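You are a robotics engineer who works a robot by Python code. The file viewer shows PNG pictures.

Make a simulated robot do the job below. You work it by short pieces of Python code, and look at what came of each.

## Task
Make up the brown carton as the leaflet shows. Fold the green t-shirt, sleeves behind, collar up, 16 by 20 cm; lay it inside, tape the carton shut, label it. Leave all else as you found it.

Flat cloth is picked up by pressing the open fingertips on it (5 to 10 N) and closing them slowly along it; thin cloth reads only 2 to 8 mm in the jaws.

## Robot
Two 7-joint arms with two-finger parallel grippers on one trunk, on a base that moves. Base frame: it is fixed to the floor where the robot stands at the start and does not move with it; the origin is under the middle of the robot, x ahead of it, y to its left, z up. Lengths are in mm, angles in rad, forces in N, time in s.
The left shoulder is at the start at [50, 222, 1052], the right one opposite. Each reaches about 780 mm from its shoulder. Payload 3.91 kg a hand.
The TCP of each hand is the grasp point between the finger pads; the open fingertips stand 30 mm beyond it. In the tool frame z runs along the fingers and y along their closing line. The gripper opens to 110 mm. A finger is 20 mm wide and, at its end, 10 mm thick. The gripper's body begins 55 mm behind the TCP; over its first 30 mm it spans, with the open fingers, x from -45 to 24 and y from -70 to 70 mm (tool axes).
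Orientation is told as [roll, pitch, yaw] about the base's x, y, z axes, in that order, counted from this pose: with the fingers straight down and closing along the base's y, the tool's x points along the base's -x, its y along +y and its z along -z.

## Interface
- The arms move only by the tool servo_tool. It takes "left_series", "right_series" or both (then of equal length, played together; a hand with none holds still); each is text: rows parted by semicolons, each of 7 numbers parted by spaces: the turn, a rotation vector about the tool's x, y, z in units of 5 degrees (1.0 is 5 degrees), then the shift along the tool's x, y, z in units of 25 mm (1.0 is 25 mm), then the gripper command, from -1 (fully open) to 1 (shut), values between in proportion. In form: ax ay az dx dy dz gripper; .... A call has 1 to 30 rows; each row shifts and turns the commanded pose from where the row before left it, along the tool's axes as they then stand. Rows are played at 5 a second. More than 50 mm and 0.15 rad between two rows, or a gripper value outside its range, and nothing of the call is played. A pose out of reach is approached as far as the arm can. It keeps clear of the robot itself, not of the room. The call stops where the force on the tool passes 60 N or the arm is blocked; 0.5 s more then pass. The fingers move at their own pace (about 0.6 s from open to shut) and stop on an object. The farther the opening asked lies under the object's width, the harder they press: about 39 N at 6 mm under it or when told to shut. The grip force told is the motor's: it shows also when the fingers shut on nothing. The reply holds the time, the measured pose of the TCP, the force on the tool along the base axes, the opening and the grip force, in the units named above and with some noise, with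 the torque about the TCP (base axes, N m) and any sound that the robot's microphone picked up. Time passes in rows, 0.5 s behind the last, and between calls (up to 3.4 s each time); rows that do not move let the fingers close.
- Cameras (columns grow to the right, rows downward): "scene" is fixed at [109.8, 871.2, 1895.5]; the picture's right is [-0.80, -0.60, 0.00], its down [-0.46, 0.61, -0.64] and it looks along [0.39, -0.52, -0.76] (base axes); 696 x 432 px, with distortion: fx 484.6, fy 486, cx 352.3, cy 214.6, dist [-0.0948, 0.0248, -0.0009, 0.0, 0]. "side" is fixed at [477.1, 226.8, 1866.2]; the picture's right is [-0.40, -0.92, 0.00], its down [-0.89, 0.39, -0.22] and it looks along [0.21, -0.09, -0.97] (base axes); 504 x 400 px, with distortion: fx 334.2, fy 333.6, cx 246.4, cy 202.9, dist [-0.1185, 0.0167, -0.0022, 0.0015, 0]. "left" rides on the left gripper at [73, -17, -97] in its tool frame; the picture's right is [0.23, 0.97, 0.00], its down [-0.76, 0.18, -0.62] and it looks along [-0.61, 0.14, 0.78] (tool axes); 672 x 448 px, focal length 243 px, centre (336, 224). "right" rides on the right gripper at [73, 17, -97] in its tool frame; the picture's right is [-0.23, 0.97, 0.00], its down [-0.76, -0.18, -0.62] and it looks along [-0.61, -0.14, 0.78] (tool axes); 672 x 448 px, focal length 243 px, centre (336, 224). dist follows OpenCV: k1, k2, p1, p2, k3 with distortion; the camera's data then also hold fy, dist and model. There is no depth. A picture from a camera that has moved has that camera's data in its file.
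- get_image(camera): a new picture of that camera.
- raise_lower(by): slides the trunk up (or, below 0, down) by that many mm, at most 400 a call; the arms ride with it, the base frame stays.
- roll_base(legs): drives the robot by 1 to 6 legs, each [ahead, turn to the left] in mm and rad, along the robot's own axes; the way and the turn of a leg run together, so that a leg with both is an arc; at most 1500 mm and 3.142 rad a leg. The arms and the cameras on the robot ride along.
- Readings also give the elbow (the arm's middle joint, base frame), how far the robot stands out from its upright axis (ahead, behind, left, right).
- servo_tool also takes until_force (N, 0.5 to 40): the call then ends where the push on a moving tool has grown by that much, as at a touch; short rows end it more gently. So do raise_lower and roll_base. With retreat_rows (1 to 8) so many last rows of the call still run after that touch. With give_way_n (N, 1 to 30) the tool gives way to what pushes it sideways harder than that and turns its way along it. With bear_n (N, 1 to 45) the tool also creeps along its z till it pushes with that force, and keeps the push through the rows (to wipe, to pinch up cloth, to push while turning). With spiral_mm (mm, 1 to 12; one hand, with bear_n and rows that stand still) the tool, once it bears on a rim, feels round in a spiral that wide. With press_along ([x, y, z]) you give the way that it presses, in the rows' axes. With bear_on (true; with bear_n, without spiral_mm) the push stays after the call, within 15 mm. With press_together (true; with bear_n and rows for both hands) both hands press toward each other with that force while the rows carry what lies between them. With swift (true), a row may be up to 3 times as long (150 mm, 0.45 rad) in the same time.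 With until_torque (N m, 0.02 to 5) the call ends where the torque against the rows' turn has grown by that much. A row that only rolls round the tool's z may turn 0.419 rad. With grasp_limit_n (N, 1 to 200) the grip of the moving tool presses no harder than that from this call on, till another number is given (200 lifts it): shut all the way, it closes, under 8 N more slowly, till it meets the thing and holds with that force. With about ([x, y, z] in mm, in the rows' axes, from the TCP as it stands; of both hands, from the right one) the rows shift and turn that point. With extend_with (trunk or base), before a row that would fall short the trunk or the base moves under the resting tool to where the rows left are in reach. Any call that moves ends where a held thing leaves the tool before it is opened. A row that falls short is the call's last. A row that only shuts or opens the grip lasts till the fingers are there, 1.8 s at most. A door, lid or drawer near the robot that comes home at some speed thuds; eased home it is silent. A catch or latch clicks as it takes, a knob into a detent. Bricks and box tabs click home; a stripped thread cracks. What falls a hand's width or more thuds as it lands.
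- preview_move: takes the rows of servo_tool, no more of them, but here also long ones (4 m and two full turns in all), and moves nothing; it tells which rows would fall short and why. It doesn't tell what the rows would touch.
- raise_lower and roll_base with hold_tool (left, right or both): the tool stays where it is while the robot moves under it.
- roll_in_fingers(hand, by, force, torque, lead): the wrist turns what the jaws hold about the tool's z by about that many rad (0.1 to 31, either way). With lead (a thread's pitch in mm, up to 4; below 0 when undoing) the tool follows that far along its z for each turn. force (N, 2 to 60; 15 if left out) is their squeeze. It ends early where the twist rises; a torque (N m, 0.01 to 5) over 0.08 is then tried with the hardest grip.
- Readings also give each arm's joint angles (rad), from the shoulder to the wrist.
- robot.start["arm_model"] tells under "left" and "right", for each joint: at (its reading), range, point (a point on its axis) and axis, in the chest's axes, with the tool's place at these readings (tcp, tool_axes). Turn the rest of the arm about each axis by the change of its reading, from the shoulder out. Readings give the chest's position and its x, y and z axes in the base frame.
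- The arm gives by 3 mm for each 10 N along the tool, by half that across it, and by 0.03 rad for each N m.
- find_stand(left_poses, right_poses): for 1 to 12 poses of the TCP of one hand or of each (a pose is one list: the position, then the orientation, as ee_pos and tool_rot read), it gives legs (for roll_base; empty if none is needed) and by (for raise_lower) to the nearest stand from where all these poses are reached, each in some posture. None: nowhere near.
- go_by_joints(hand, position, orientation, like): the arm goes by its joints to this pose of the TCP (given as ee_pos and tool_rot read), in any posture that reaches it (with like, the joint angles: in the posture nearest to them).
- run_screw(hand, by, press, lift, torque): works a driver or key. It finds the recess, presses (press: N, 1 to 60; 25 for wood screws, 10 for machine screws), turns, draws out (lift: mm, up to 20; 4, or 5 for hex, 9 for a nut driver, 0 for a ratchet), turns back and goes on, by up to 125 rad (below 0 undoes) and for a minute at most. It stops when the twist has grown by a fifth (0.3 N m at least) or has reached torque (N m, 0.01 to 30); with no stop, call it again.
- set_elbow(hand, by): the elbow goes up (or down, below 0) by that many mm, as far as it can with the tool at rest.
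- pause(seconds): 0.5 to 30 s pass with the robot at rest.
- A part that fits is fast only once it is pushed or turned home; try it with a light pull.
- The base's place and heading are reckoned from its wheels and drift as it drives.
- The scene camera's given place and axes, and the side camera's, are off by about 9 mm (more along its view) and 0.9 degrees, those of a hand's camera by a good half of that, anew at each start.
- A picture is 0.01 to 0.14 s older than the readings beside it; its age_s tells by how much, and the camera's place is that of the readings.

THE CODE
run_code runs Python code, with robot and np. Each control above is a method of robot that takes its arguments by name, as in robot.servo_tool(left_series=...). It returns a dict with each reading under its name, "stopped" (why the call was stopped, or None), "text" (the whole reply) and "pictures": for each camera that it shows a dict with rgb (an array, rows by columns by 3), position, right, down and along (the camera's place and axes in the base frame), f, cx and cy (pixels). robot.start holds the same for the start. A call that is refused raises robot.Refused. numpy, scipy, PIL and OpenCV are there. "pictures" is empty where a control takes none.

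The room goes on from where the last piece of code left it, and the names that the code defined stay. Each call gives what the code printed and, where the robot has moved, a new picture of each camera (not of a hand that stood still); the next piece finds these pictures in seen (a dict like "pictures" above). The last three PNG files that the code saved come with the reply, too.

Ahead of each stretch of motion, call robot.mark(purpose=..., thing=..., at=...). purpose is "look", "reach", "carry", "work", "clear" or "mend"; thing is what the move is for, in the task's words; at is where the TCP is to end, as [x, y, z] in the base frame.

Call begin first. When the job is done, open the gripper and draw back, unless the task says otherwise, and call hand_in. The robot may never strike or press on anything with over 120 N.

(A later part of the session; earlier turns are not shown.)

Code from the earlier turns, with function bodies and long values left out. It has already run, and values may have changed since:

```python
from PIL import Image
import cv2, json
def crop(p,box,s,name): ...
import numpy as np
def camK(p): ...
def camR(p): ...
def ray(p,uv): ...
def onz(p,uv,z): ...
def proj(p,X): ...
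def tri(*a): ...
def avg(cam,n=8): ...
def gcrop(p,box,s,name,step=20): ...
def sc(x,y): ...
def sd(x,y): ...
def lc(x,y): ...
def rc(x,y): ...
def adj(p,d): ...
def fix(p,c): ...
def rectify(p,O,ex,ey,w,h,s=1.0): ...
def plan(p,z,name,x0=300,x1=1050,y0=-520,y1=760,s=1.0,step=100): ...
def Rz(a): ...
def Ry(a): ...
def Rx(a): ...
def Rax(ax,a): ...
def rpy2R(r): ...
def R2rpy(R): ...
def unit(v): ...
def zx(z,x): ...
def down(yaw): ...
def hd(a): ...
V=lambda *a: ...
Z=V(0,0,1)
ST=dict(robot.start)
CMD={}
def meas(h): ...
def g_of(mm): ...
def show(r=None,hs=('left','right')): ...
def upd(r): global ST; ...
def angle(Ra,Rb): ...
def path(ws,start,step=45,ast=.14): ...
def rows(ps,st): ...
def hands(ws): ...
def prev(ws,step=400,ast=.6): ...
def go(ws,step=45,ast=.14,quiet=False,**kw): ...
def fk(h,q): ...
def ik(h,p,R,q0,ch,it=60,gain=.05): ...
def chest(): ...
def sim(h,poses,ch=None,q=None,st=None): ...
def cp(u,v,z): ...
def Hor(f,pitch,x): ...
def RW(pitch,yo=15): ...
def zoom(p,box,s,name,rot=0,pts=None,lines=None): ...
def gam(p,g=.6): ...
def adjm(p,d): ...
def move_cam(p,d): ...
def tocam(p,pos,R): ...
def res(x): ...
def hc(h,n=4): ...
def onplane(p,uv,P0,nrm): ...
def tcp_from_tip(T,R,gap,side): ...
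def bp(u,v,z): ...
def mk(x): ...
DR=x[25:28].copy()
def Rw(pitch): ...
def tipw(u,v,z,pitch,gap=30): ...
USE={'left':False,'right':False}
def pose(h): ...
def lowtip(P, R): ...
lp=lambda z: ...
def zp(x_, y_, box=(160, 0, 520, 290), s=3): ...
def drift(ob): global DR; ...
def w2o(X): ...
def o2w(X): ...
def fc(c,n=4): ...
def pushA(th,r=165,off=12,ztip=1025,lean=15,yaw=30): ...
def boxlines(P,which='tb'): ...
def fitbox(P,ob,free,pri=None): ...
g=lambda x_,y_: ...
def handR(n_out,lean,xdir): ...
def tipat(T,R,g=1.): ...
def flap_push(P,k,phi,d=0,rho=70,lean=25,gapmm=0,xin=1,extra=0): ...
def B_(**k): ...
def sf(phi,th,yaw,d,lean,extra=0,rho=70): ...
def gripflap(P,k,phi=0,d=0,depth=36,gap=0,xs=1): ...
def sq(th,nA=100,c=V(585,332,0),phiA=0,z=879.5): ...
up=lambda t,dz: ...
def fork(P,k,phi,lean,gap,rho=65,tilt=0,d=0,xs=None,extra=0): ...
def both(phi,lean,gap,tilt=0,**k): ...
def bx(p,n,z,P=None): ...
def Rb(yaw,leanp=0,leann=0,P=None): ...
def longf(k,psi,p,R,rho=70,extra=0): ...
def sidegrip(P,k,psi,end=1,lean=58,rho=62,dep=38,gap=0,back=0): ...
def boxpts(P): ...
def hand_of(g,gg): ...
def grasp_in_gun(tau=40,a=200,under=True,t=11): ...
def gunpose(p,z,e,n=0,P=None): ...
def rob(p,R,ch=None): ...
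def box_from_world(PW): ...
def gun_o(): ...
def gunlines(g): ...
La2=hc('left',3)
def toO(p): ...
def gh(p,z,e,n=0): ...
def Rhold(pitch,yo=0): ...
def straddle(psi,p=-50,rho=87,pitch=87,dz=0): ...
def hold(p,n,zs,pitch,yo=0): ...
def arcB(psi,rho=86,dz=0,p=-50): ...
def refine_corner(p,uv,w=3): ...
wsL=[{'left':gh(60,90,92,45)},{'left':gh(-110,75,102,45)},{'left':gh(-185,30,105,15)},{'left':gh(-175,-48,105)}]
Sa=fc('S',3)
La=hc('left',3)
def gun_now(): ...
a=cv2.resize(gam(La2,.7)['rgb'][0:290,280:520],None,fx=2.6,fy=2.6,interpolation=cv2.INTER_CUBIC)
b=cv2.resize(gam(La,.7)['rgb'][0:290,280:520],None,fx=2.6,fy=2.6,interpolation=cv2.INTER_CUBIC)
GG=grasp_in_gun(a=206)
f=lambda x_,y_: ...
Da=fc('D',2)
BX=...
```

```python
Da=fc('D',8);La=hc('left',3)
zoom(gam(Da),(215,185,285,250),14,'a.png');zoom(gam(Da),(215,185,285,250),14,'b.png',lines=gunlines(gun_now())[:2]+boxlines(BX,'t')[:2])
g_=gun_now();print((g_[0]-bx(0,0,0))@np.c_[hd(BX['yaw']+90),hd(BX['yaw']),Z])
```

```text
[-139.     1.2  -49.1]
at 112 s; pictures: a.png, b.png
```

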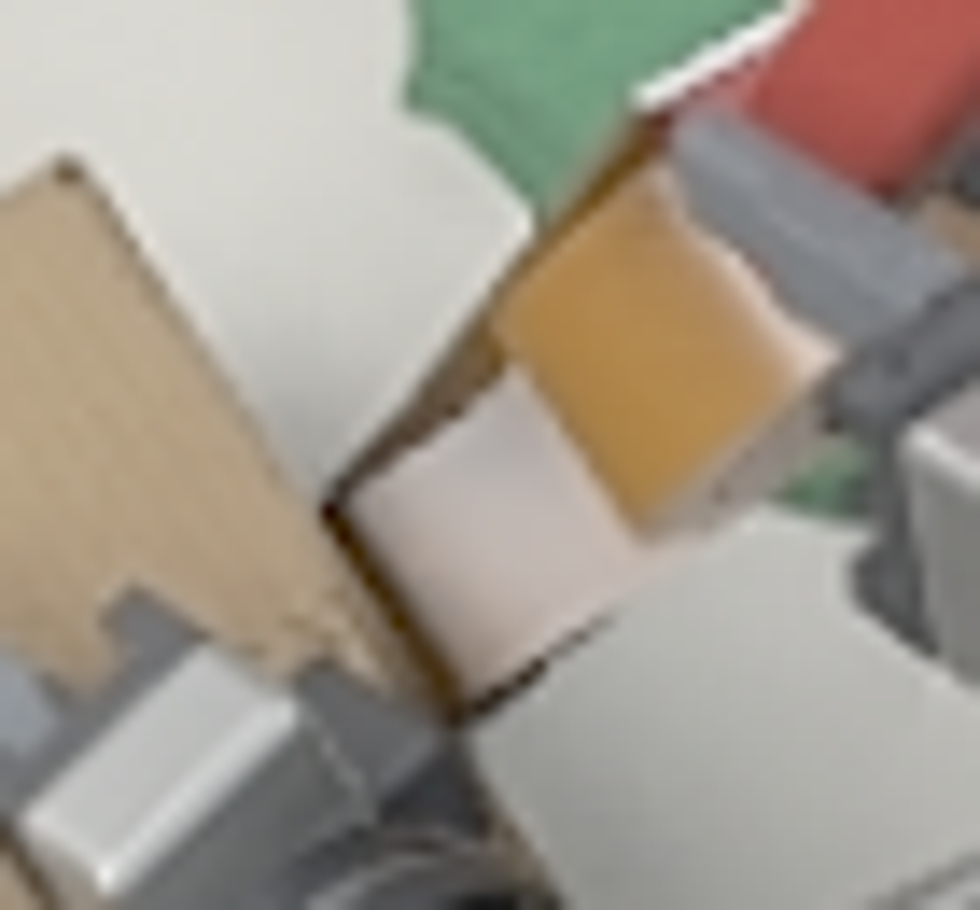

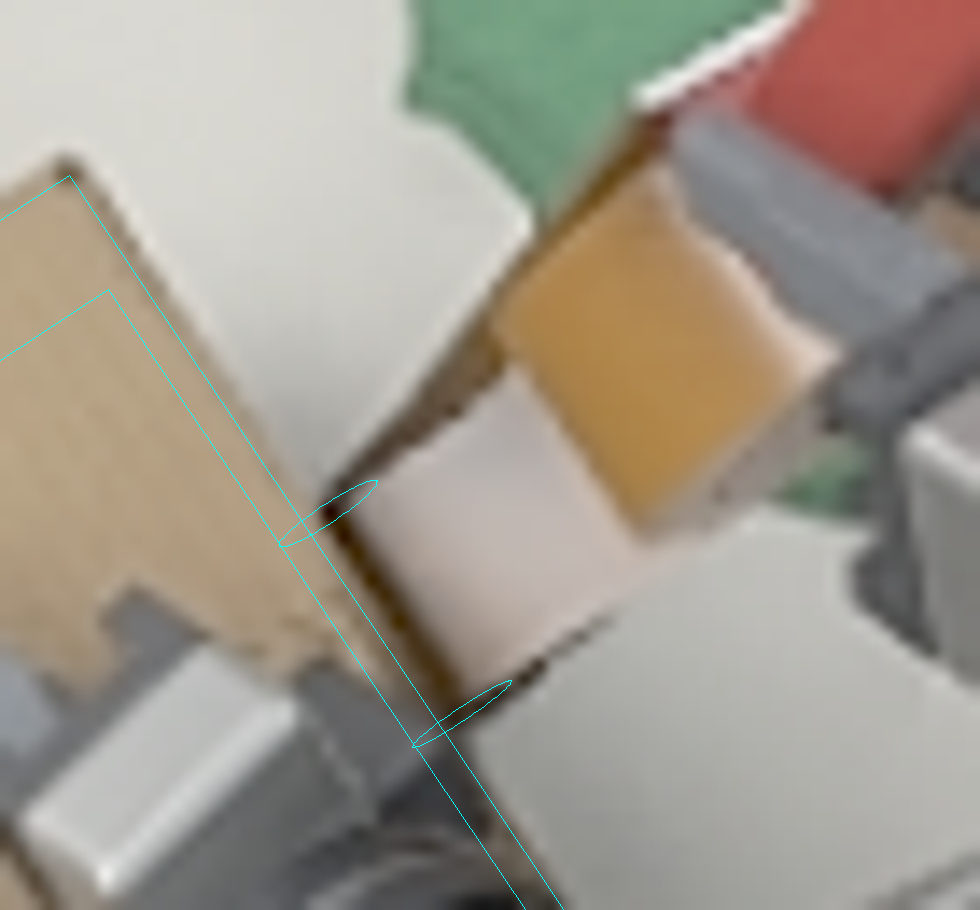

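```python
USE['left']=True
def gstate():
    g_=gun_now();c=(g_[0]-bx(0,0,0))@np.c_[hd(BX['yaw']+90),hd(BX['yaw']),Z]
    B3=np.c_[hd(BX['yaw']+90),hd(BX['yaw']),Z]
    print('roller p n z',c,'| left F',np.array(ST['left_force'])@B3,'M',np.round(np.array(ST['left_moment'])@B3,2).tolist(),'gap',ST['left_finger_gap'],'| right F',np.array(ST['right_force'])@B3,'z',ST['right_ee_pos'][2])
gstate()
r=go([{'left':gh(-134,-50,105),'n':2},{'left':gh(-134,-50,105),'n':2}],quiet=True);gstate();print(r['text'][-300:])
```

```text
roller p n z [-139.     1.2  -49.1] | left F [-0.8 -1.5 -2.2] M [0.33, -0.12, 0.09] gap 21.7 | right F [1.1 1.9 9.4] z 1008.6
roller p n z [-138.6    1.5  -50.9] | left F [-3.6 -1.7 -2.9] M [0.3, -0.6, 0.1] gap 21.7 | right F [1.5 1.9 9.3] z 1008.6
l's z of: [2.269, -1.396]
trunk travel left (down, up): [-446.0, 37.0]
robot x, y, heading: [129.9, 144.3, 0.078]
stands out: [530.0, 290.0, 290.0, 310.0]
chest position: [129.6, 142.4, 1204.6]
chest axes: [[0.9969, 0.0786, 0.0002], [-0.0786, 0.9969, 0.0003], [-0.0002, -0.0003, 1.0]]
stops so far: 1
at 113 s; pictures: scene, left, side
```

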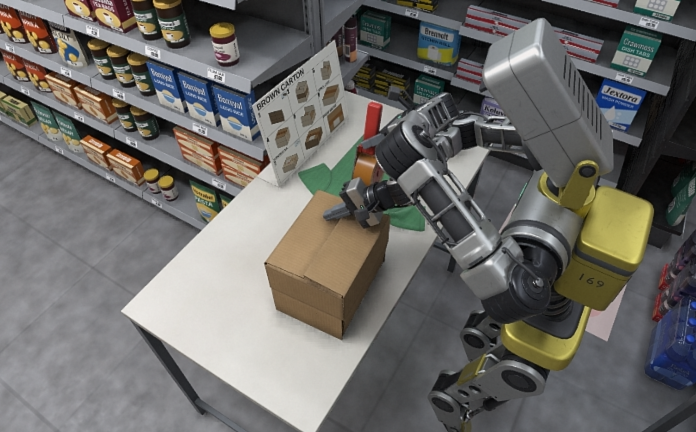

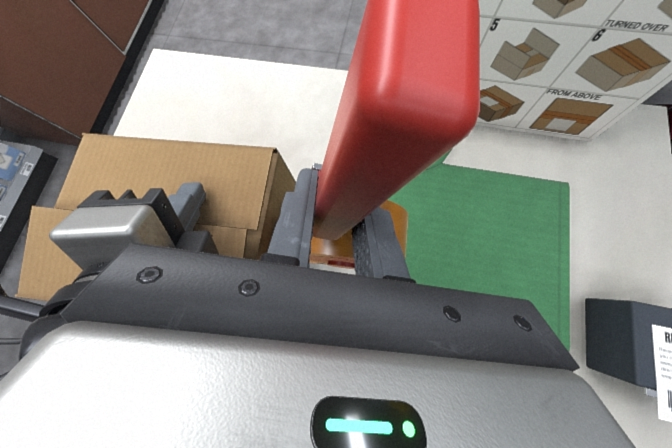

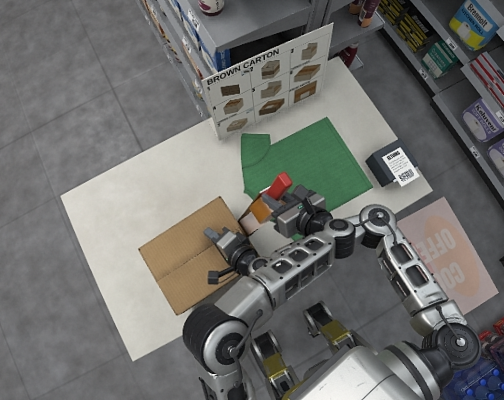

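```python
r=go([{'left':gh(-131.5,-50,105)},{'left':gh(-131.5,-15,105),'n':7},{'left':gh(-131.5,-15,105),'n':2}],quiet=True);gstate();show(hs=[])
La=hc('left',3);zoom(gam(La),(180,120,420,290),5,'a.png')
```

```text
roller p n z [-137.8    1.   -16.7] | left F [-5.9 -2.2 -3.5] M [0.1, -0.62, 0.21] gap 21.7 | right F [1.8 2.  9.3] z 1008.6
t 114.6 stopped: None base [129.9, 144.4, 0.078] chest [129.7, 142.4, 1204.6]
  >> left joints allow a turn about the tool's z of: [4.538, -1.745] | heard: rip | stops so far: 1
at 115 s; pictures: scene, left, side, a.png
```

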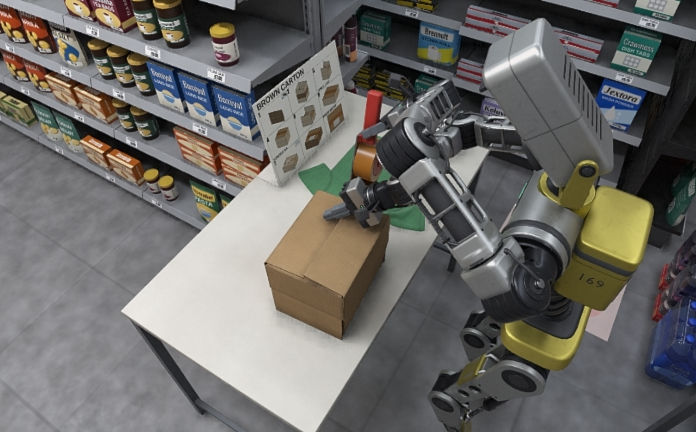

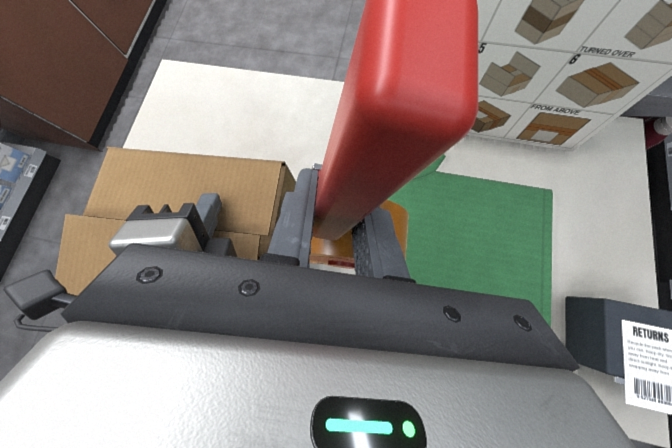

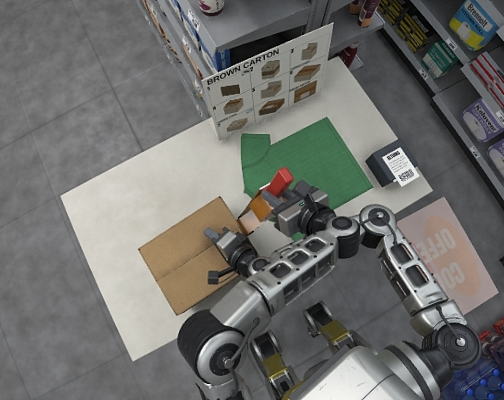

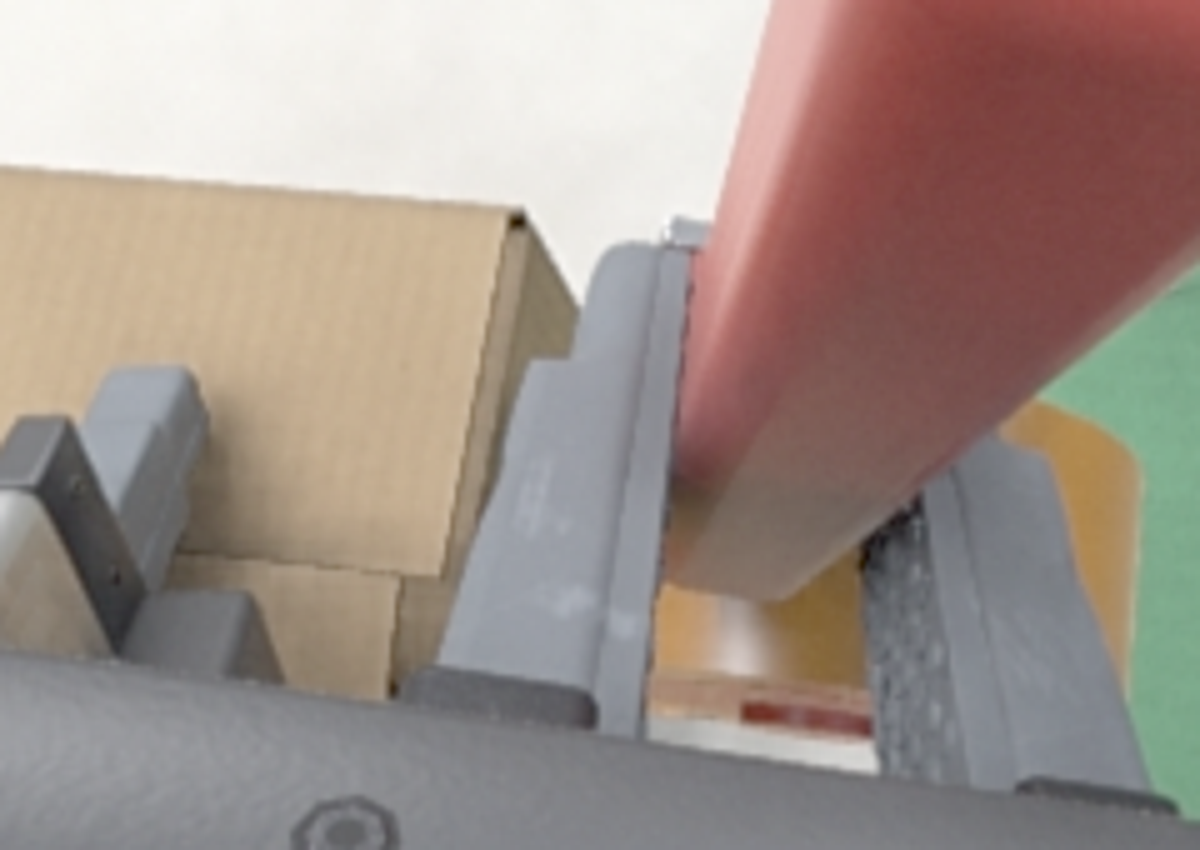

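```python
hL=CMD['left'];GG=(V(206,34.4,-11),GG[1])
r=go([{'right':(CMD['right'][0]-21*hd(BX['yaw'])+1*Z,),'n':6},{'right':(None,),'n':2}],quiet=True);gstate();show(hs=['right'])
La=hc('left',3);zoom(gam(La),(40,120,340,290),4,'a.png',lines=boxlines({**BX,'Dt':88},'t')[1:])
```

```text
roller p n z [-141.     0.9  -16.9] | left F [-5.2 -2.3 -3.6] M [0.07, -0.53, 0.24] gap 21.7 | right F [4.4 3.3 5.8] z 1008.8
t 116.3 stopped: None base [129.9, 144.4, 0.078] chest [130.0, 142.7, 1204.6]
right [ 600.8  264.8 1008.8] rpy [ 55.4   8.6 -68.4] F [2.5 4.9 5.8] M [-0.17, -0.19, -0.11] gap 0.0 gf 30.0 q [1.17, 0.21, -1.48, 1.84, -2.86, 1.33, -0.13] elb [472.0, -95.0, 1091.0]
  >> right joints allow a turn about the tool's z of: [3.142, -1.571] | heard: rip | stops so far: 1
at 116 s; pictures: scene, right, side, a.png
```

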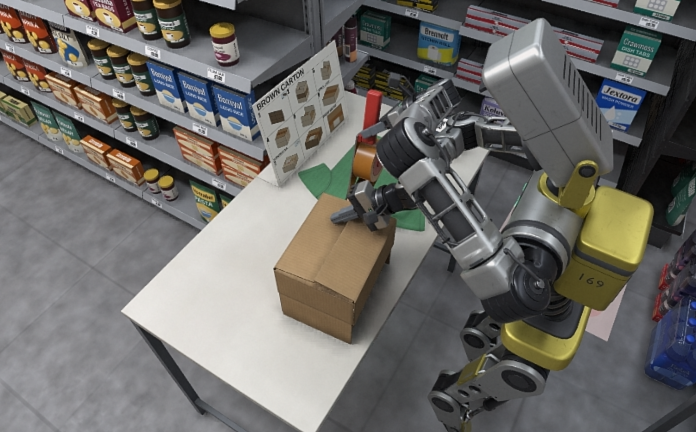

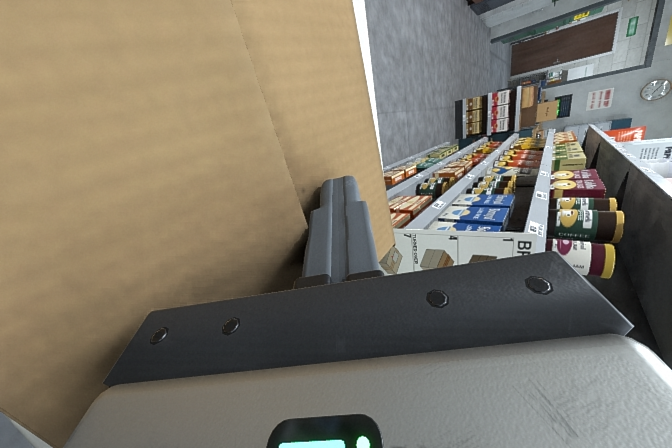

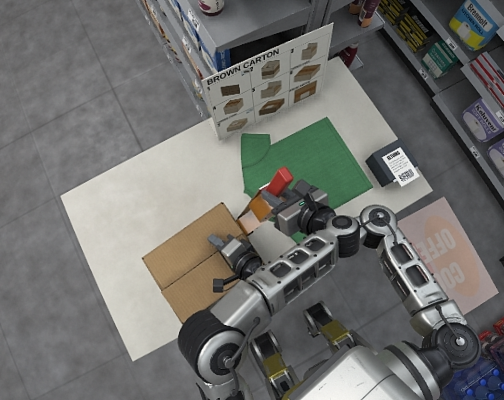

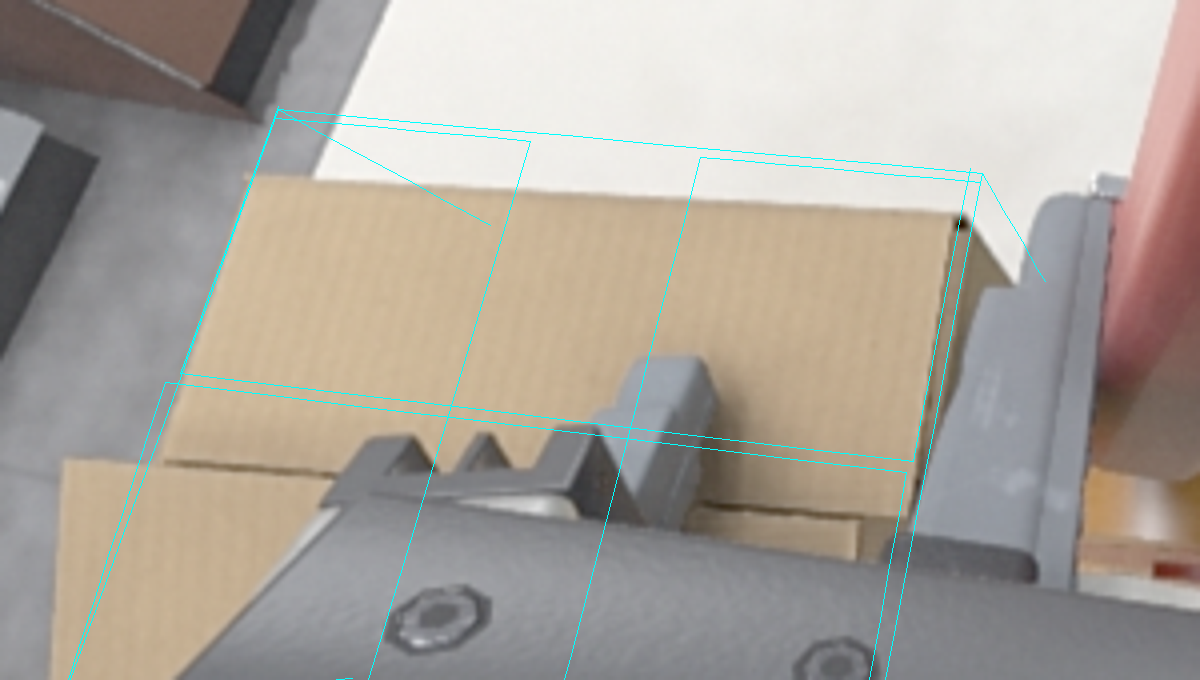

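```python
Sa=fc('S',4);Da=fc('D',4);Ra=hc('right',3)
f=lambda x_,y_:(40+x_/4-.5,120+y_/4-.5)
gcrop(gam(Sa),(260,180,410,355),6,'a.png',10)
ob=[(La,'Bt1',f(908,517)),(La,'Bt0',f(165,461)),(La,'BCu',f(962,225)),(La,'Bth0',f(247,178)),(La,'Dt0',f(858,521)),(La,'Dt1',f(64,460)),(Da,'Bth1',(222,203)),(Da,'Bth0',(142,258)),(Sa,'Bth0',(274,267)),(Sa,'Dth1',(355,301)),(Sa,'Bth1',(323,195))]
BX=fitbox({**BX,'Dt':80},ob,['x','y','yaw','Dt','Bt','th','rx','ry','z'],dict(th=3,rx=2,ry=2,z=2))
```

```text
{'x': 572.2, 'y': 323.4, 'z': 879.6, 'yaw': 11.9, 'th': 87.8, 'At': 90.0, 'Ct': 90.0, 'Bt': 92.7, 'Dt': 80.6, 'rx': 0.7, 'ry': 1.1, 'FL': 99.5, 'H': 100.0, 'L': 261.0, 'W': 203.0}
res [ 0.3  0.   0.  -1.2  0.3 -0.4 -0.4 -0.  -0.3  0.4  0.1 -0.7 -1.7  0.7  0.5  0.5  1.   1.   0.7 -0.3  0.6 -0.8]
at 116 s; pictures: a.png
```

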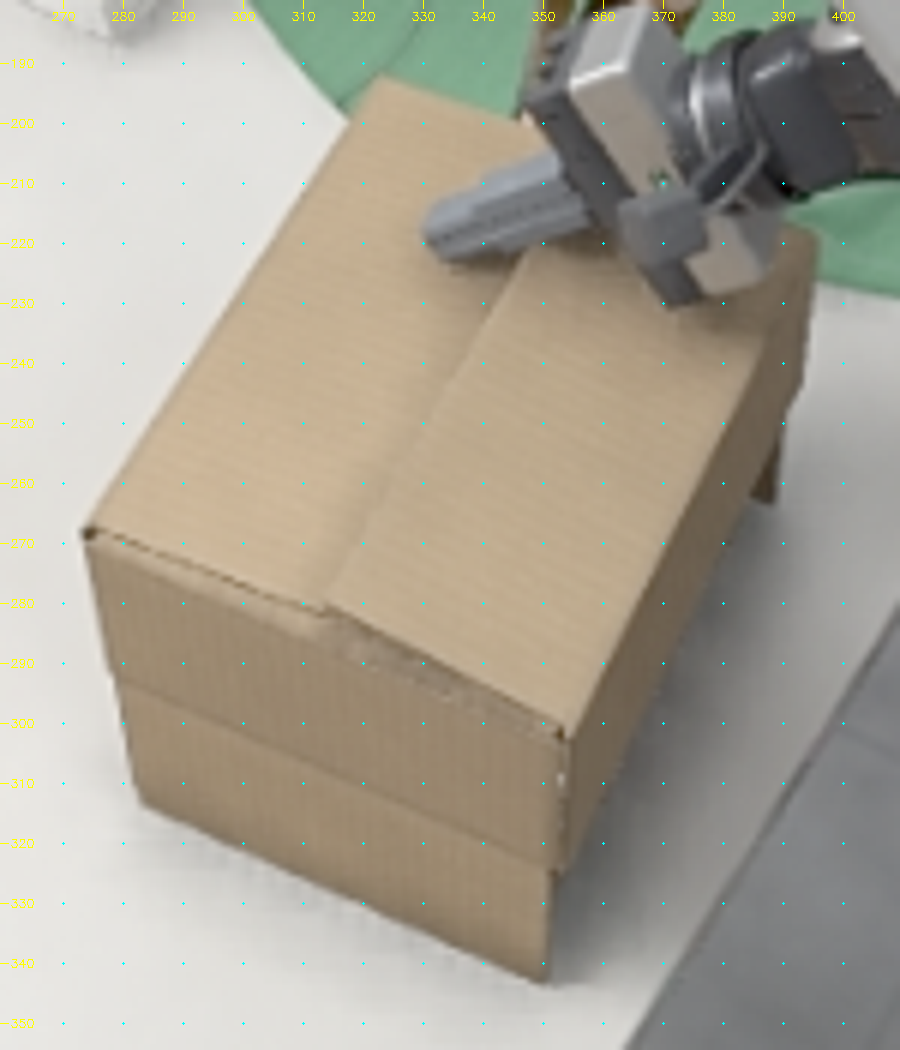

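```python
BX.update(x=596.8,y=322.0,z=881.,yaw=9.4,th=90.,rx=0,ry=0,Bt=90,Dt=90)
pc,Rc,_=CMD['right'];piv=pc+25*Rc[:,2]-7*Rc[:,1];Q=Rax(hd(99.4),-5.5)
r=go([{'right':(piv+Q@(pc-piv)+21*hd(9.4),Q@Rc),'left':gh(-136,-1,105),'n':7},{'left':(None,),'n':2}],quiet=True);gstate();show(hs=['right'])
La=hc('left',3);Sa=fc('S',3);zoom(gam(La),(40,120,340,290),4,'a.png',lines=boxlines(BX,'t')[1:]);zoom(gam(Sa),(250,180,410,355),4,'b.png',lines=boxlines(BX,'b'))
```

```text
roller p n z [-140.     0.5   -1.3] | left F [-5.7 -1.6 -3.4] M [0.01, -0.44, 0.14] gap 21.7 | right F [ 3.  -2.2  8.9] z 1007.8
t 118.2 stopped: None base [129.9, 144.4, 0.078] chest [129.3, 142.6, 1204.2]
right [ 617.9  268.4 1007.8] rpy [ 60.2   7.3 -67.8] F [-2.7  2.6  8.9] M [-0.31, 0.12, -0.04] gap 0.0 gf 30.7 q [1.44, 0.18, -1.78, 1.79, -2.84, 1.2, 0.17] elb [492.0, -86.0, 1162.0]
  >> left joints allow a turn about the tool's z of: [2.269, -1.745] | right joints allow a turn about the tool's z of: [2.793, -0.873] | stops so far: 1
at 118 s; pictures: scene, right, left, side, a.png, b.png
```

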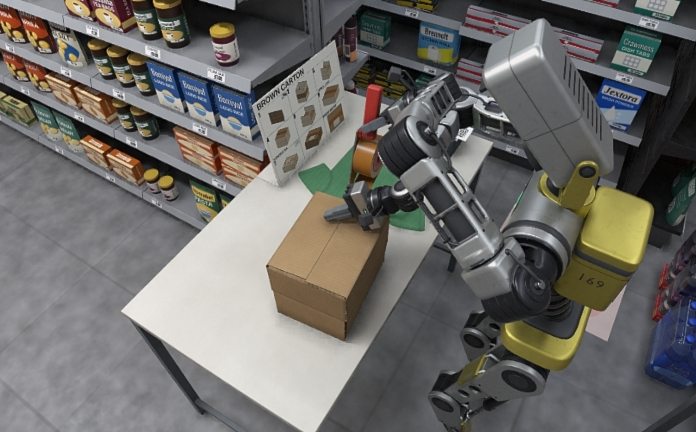

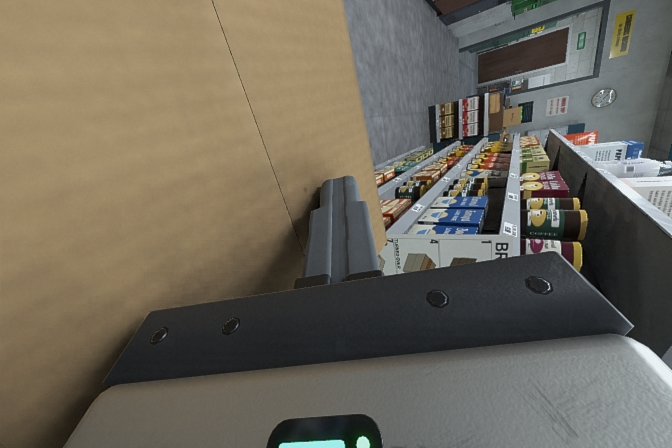

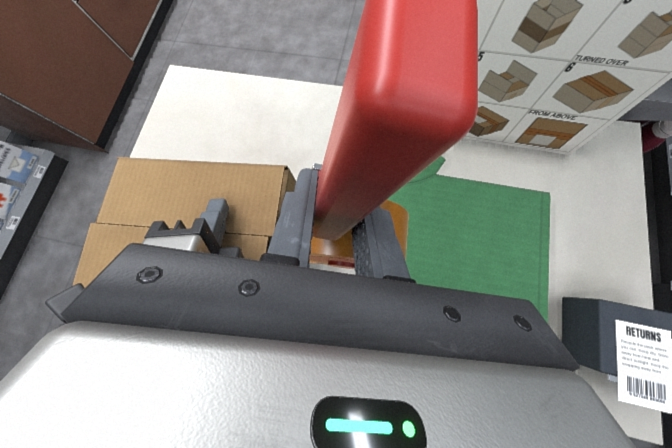

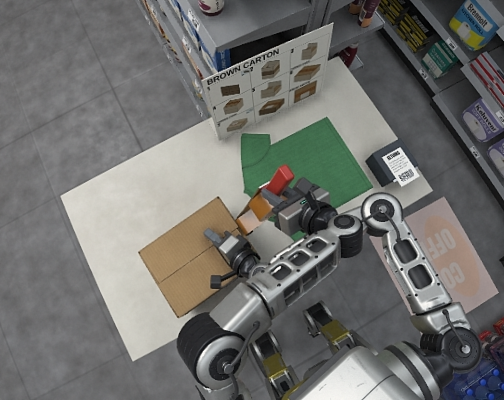

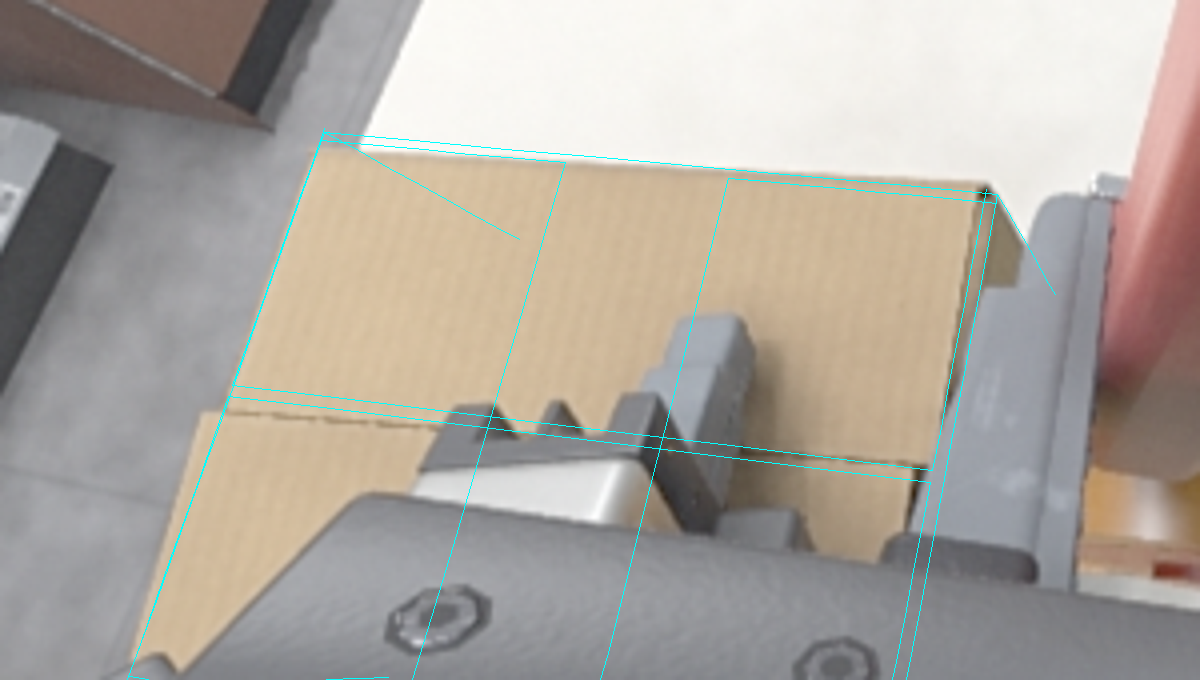

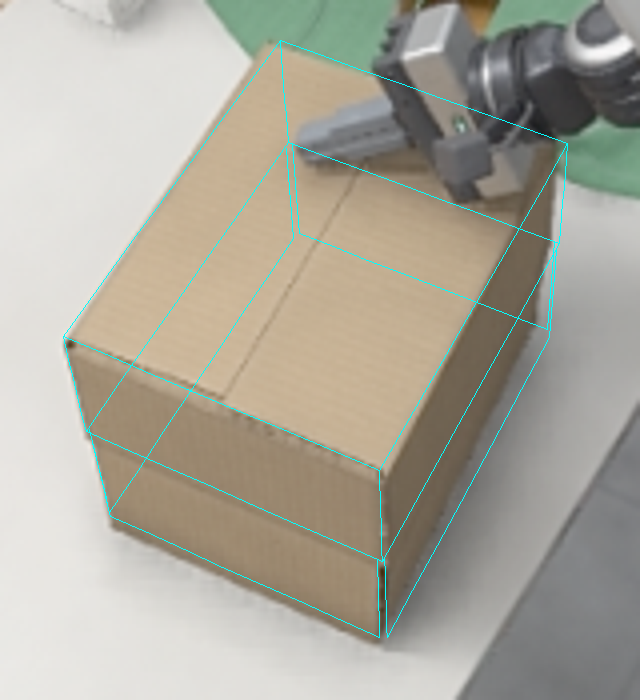

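```python
show();gstate()
pS=fc('S');pD=fc('D');pL=hc('left');pR=hc('right')
P2={**BX,'x':592.5,'y':323,'yaw':11.4}
print(proj(pS,bx(0,0,0)),proj(pD,bx(0,0,0)))
c=proj(pS,bx(0,0,-30))[0].astype(int);zoom(pS,(c[0]-120,c[1]-100,c[0]+120,c[1]+100),4,'a.png',lines=boxlines(P2,'t'))
c=proj(pD,bx(0,0,0))[0].astype(int);zoom(pD,(c[0]-100,c[1]-90,c[0]+100,c[1]+90),4.5,'b.png',lines=boxlines(P2,'t'))
zoom(pL,(0,0,672,448),1.5,'c.png',lines=boxlines(P2,'t')+gunlines(gun_now()))
```

```text
t 118.2 stopped: None base [129.9, 144.4, 0.078] chest [129.3, 142.6, 1204.2]
left [ 622.6   99.6 1171. ] rpy [-21.4  48.  173. ] F [-0.6 -5.9 -3.4] M [-0.44, -0.06, 0.14] gap 21.7 gf 38.8 q [2.14, -0.17, -1.87, 1.46, -1.82, 1.53, 1.57] elb [414.0, 319.0, 1356.0]
right [ 617.9  268.4 1007.8] rpy [ 60.2   7.3 -67.8] F [-2.7  2.6  8.9] M [-0.31, 0.12, -0.04] gap 0.0 gf 30.7 q [1.44, 0.18, -1.78, 1.79, -2.84, 1.2, 0.17] elb [492.0, -86.0, 1162.0]
  >> left joints allow a turn about the tool's z of: [2.269, -1.745] | right joints allow a turn about the tool's z of: [2.793, -0.873] | stops so far: 1
roller p n z [-140.     0.5   -1.3] | left F [-5.7 -1.6 -3.4] M [0.01, -0.44, 0.14] gap 21.7 | right F [ 3.  -2.2  8.9] z 1007.8
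[[330.7 238.4]] [[198.8 254.6]]
at 118 s; pictures: a.png, b.png, c.png
```

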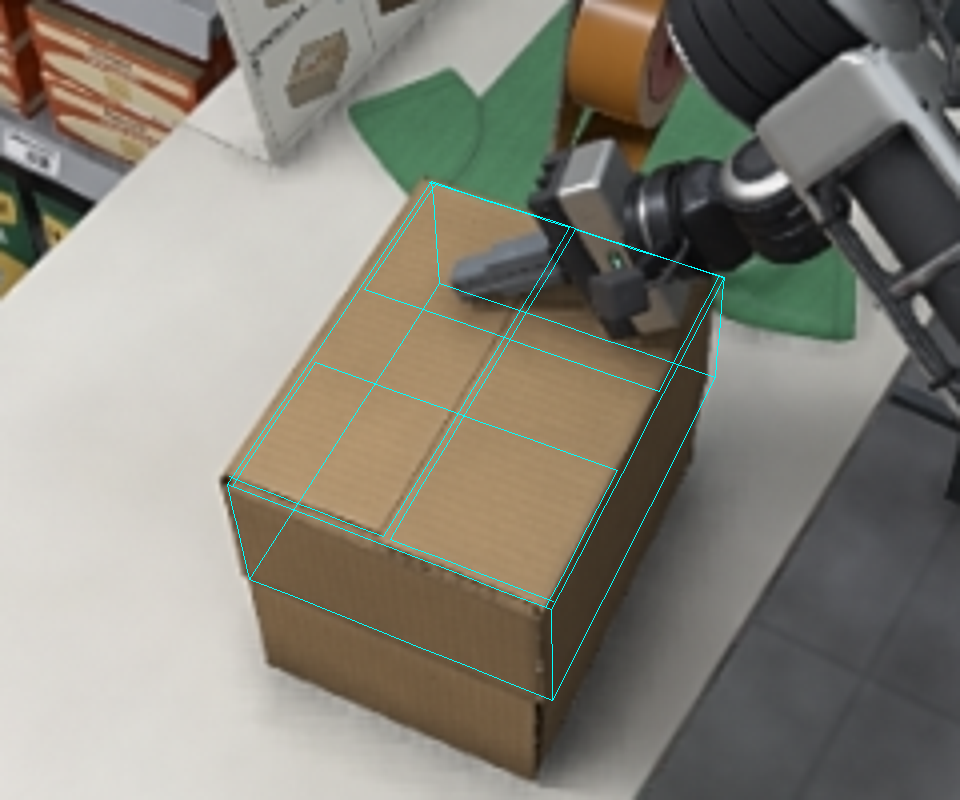

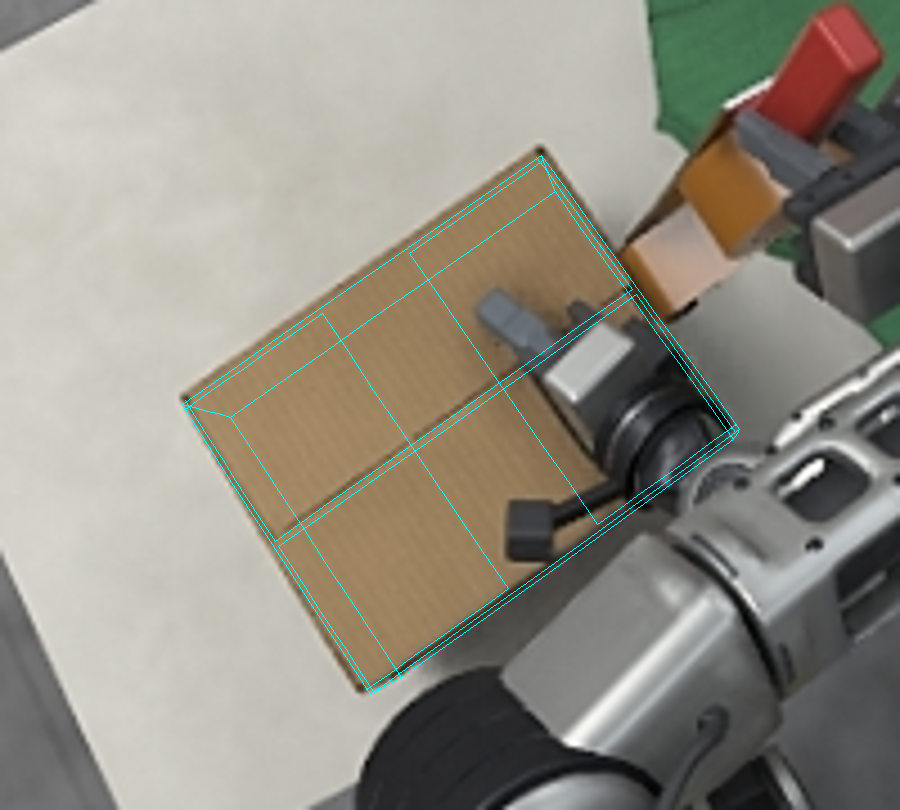

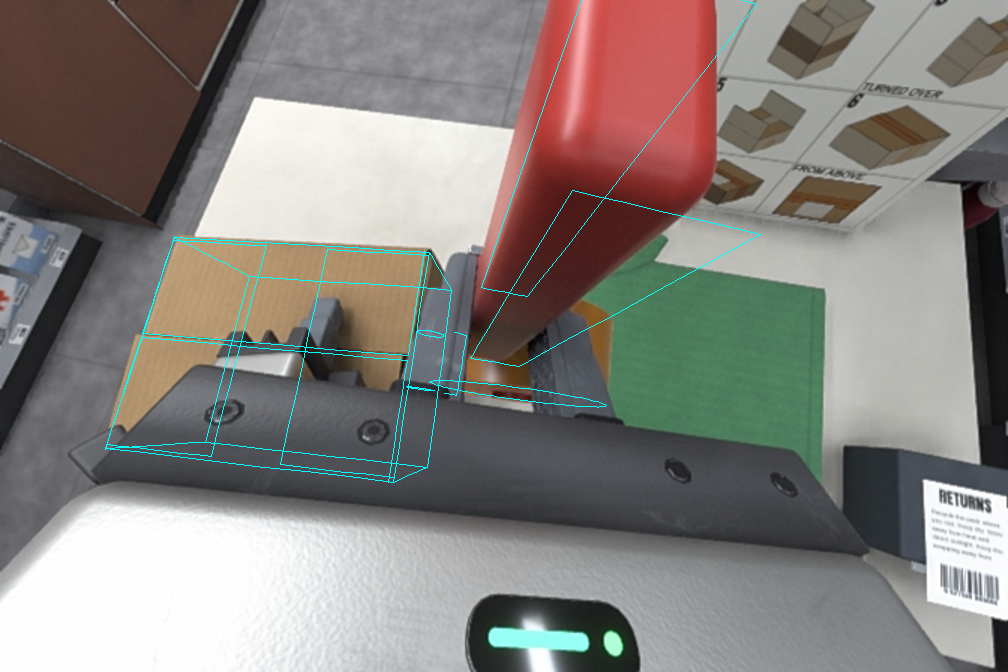

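```python
BX.update(x=593.5,y=323.5,yaw=11.4)
gstate()
run=[(-140,6,103),(-136,13,100),(-130,17,97),(-123,15.5,94),(-117,14.5,91),(-60,14,78),(20,14,62),(100,14,45),(125,14,35),(138,11,27),(143,0,20),(142,-80,20),(150,-80,45),(165,-80,70)]
q=sim('left',[gh(*r) for r in run])
r=prev([{'left':gh(*r)} for r in run])
```

```text
roller p n z [-142.    -1.4   -1.3] | left F [-5.7 -1.8 -3.4] M [0.03, -0.44, 0.14] gap 21.7 | right F [ 3.1 -2.1  8.9] z 1007.8
left [ 626.2  105.8 1180. ] q [2.15, -0.16, -1.85, 1.44, -1.81, 1.55, 1.58] elbow [ 413.  322. 1358.] worst 0.0
left [ 623.4  119.7 1190.9] q [2.17, -0.08, -1.83, 1.52, -1.82, 1.53, 1.61] elbow [ 411.  344. 1366.] worst 0.0
left [ 620.1  135.8 1198.3] q [2.18, -0.0, -1.82, 1.6, -1.82, 1.51, 1.65] elbow [ 409.  367. 1372.] worst 0.0
left [ 616.7  153.  1199.6] q [2.19, 0.08, -1.81, 1.69, -1.84, 1.48, 1.69] elbow [ 407.  391. 1373.] worst 0.0
left [ 613.4  169.4 1200.9] q [2.19, 0.16, -1.81, 1.76, -1.86, 1.46, 1.73] elbow [ 404.  415. 1372.] worst 0.0
left [ 592.8  271.5 1203.7] q [2.14, 0.63, -1.74, 2.11, -1.98, 1.36, 1.78] elbow [ 363.  544. 1337.] worst 0.0
left [ 565.7  406.  1193. ] q [1.91, 1.28, -1.55, 2.3, -1.98, 1.1, 1.51] elbow [ 237.  655. 1239.] worst 0.0
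left [ 539.   538.3 1165. ] q [1.66, 1.76, -1.48, 2.14, -1.44, 0.64, 0.86] elbow [ 102.  660. 1203.] worst 0.0
left [ 528.6  589.9 1141.3] q [1.66, 1.85, -1.61, 1.98, -0.91, 0.55, 0.35] elbow [  78.  654. 1198.] worst 0.0
left [ 522.2  621.2 1116.2] q [1.71, 1.86, -1.78, 1.84, -0.51, 0.57, -0.01] elbow [  74.  653. 1191.] worst 0.0
left [ 518.5  639.7 1083.8] q [1.73, 1.84, -1.94, 1.73, -0.16, 0.63, -0.33] elbow [  80.  654. 1188.] worst 0.0
left [ 518.7  638.7 1003.8] q [1.51, 1.71, -2.06, 1.62, 0.35, 0.67, -0.89] elbow [ 114.  662. 1196.] worst 0.0
left [ 529.1  587.3 1071. ] q [0.87, 1.84, -1.18, 2.01, -0.61, 0.25, -0.09] elbow [  96.  655. 1250.] worst 0.0
left [ 542.6  520.4 1106.3] q [-0.15, 2.54, -0.36, 2.27, -0.64, -0.26, 0.27] elbow [ 204.  546. 1440.] worst 0.0
14 rows: every row is in reach
at 118 s; pictures: scene, side
```

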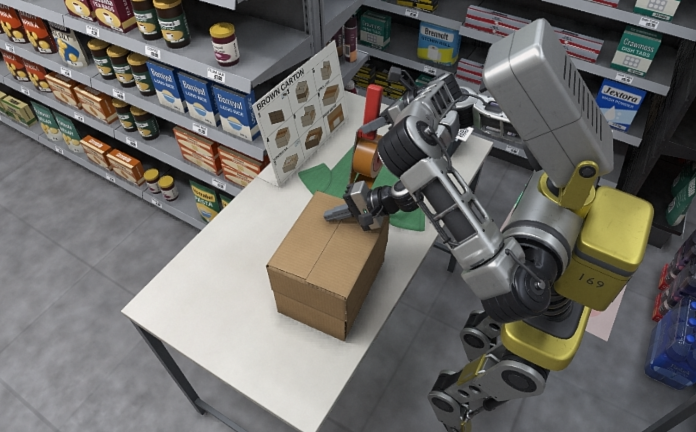

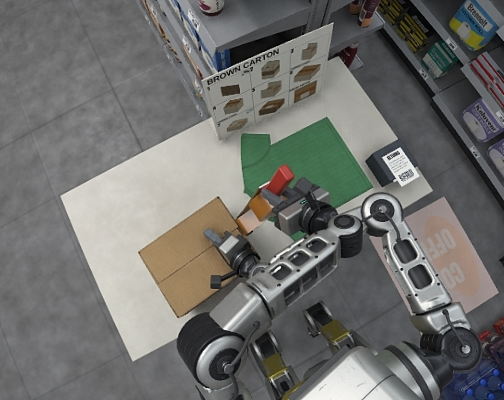

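```python
robot.mark(purpose='work',thing='tape over the bottom seam of the carton',at=gh(-118,14,92)[0].tolist())
r=go([{'left':gh(*w),'step':12} for w in [(-140,6,103),(-136,13,100),(-130,16.5,97),(-124,15,94),(-118,13.5,92)]]+[{'left':(None,None,None),'n':1}])
gstate()
pS=fc('S');pD=fc('D');pR=hc('right')
c=proj(pS,bx(-100,0,30))[0].astype(int);zoom(pS,(c[0]-70,c[1]-60,c[0]+70,c[1]+60),7,'a.png')
c=proj(pD,bx(-100,0,30))[0].astype(int);zoom(pD,(c[0]-60,c[1]-50,c[0]+60,c[1]+50),8,'b.png')
zoom(pR,(0,0,672,448),1.5,'c.png')
```

```text
t 120.7 stopped: None base [129.9, 144.4, 0.078] chest [129.4, 142.9, 1203.8]
left [ 614.3  164.3 1200.7] rpy [  -3.3   49.9 -171.2] F [-1.7 -1.4 -1.6] M [0.06, 0.38, 0.36] gap 21.7 gf 38.7 q [2.2, 0.13, -1.82, 1.74, -1.84, 1.46, 1.72] elb [403.0, 406.0, 1375.0]
  >> left joints allow a turn about the tool's z of: [4.712, -1.571] | stops so far: 1
  rows 10 / 10 err {'left': [1.6, 0.2]}
roller p n z [-118.1   -0.2   15.1] | left F [-1.  -1.9 -1.6] M [0.36, 0.13, 0.36] gap 21.7 | right F [ 2.5 -1.7  7.6] z 1007.1
at 121 s; pictures: scene, left, side, a.png, b.png, c.png
```

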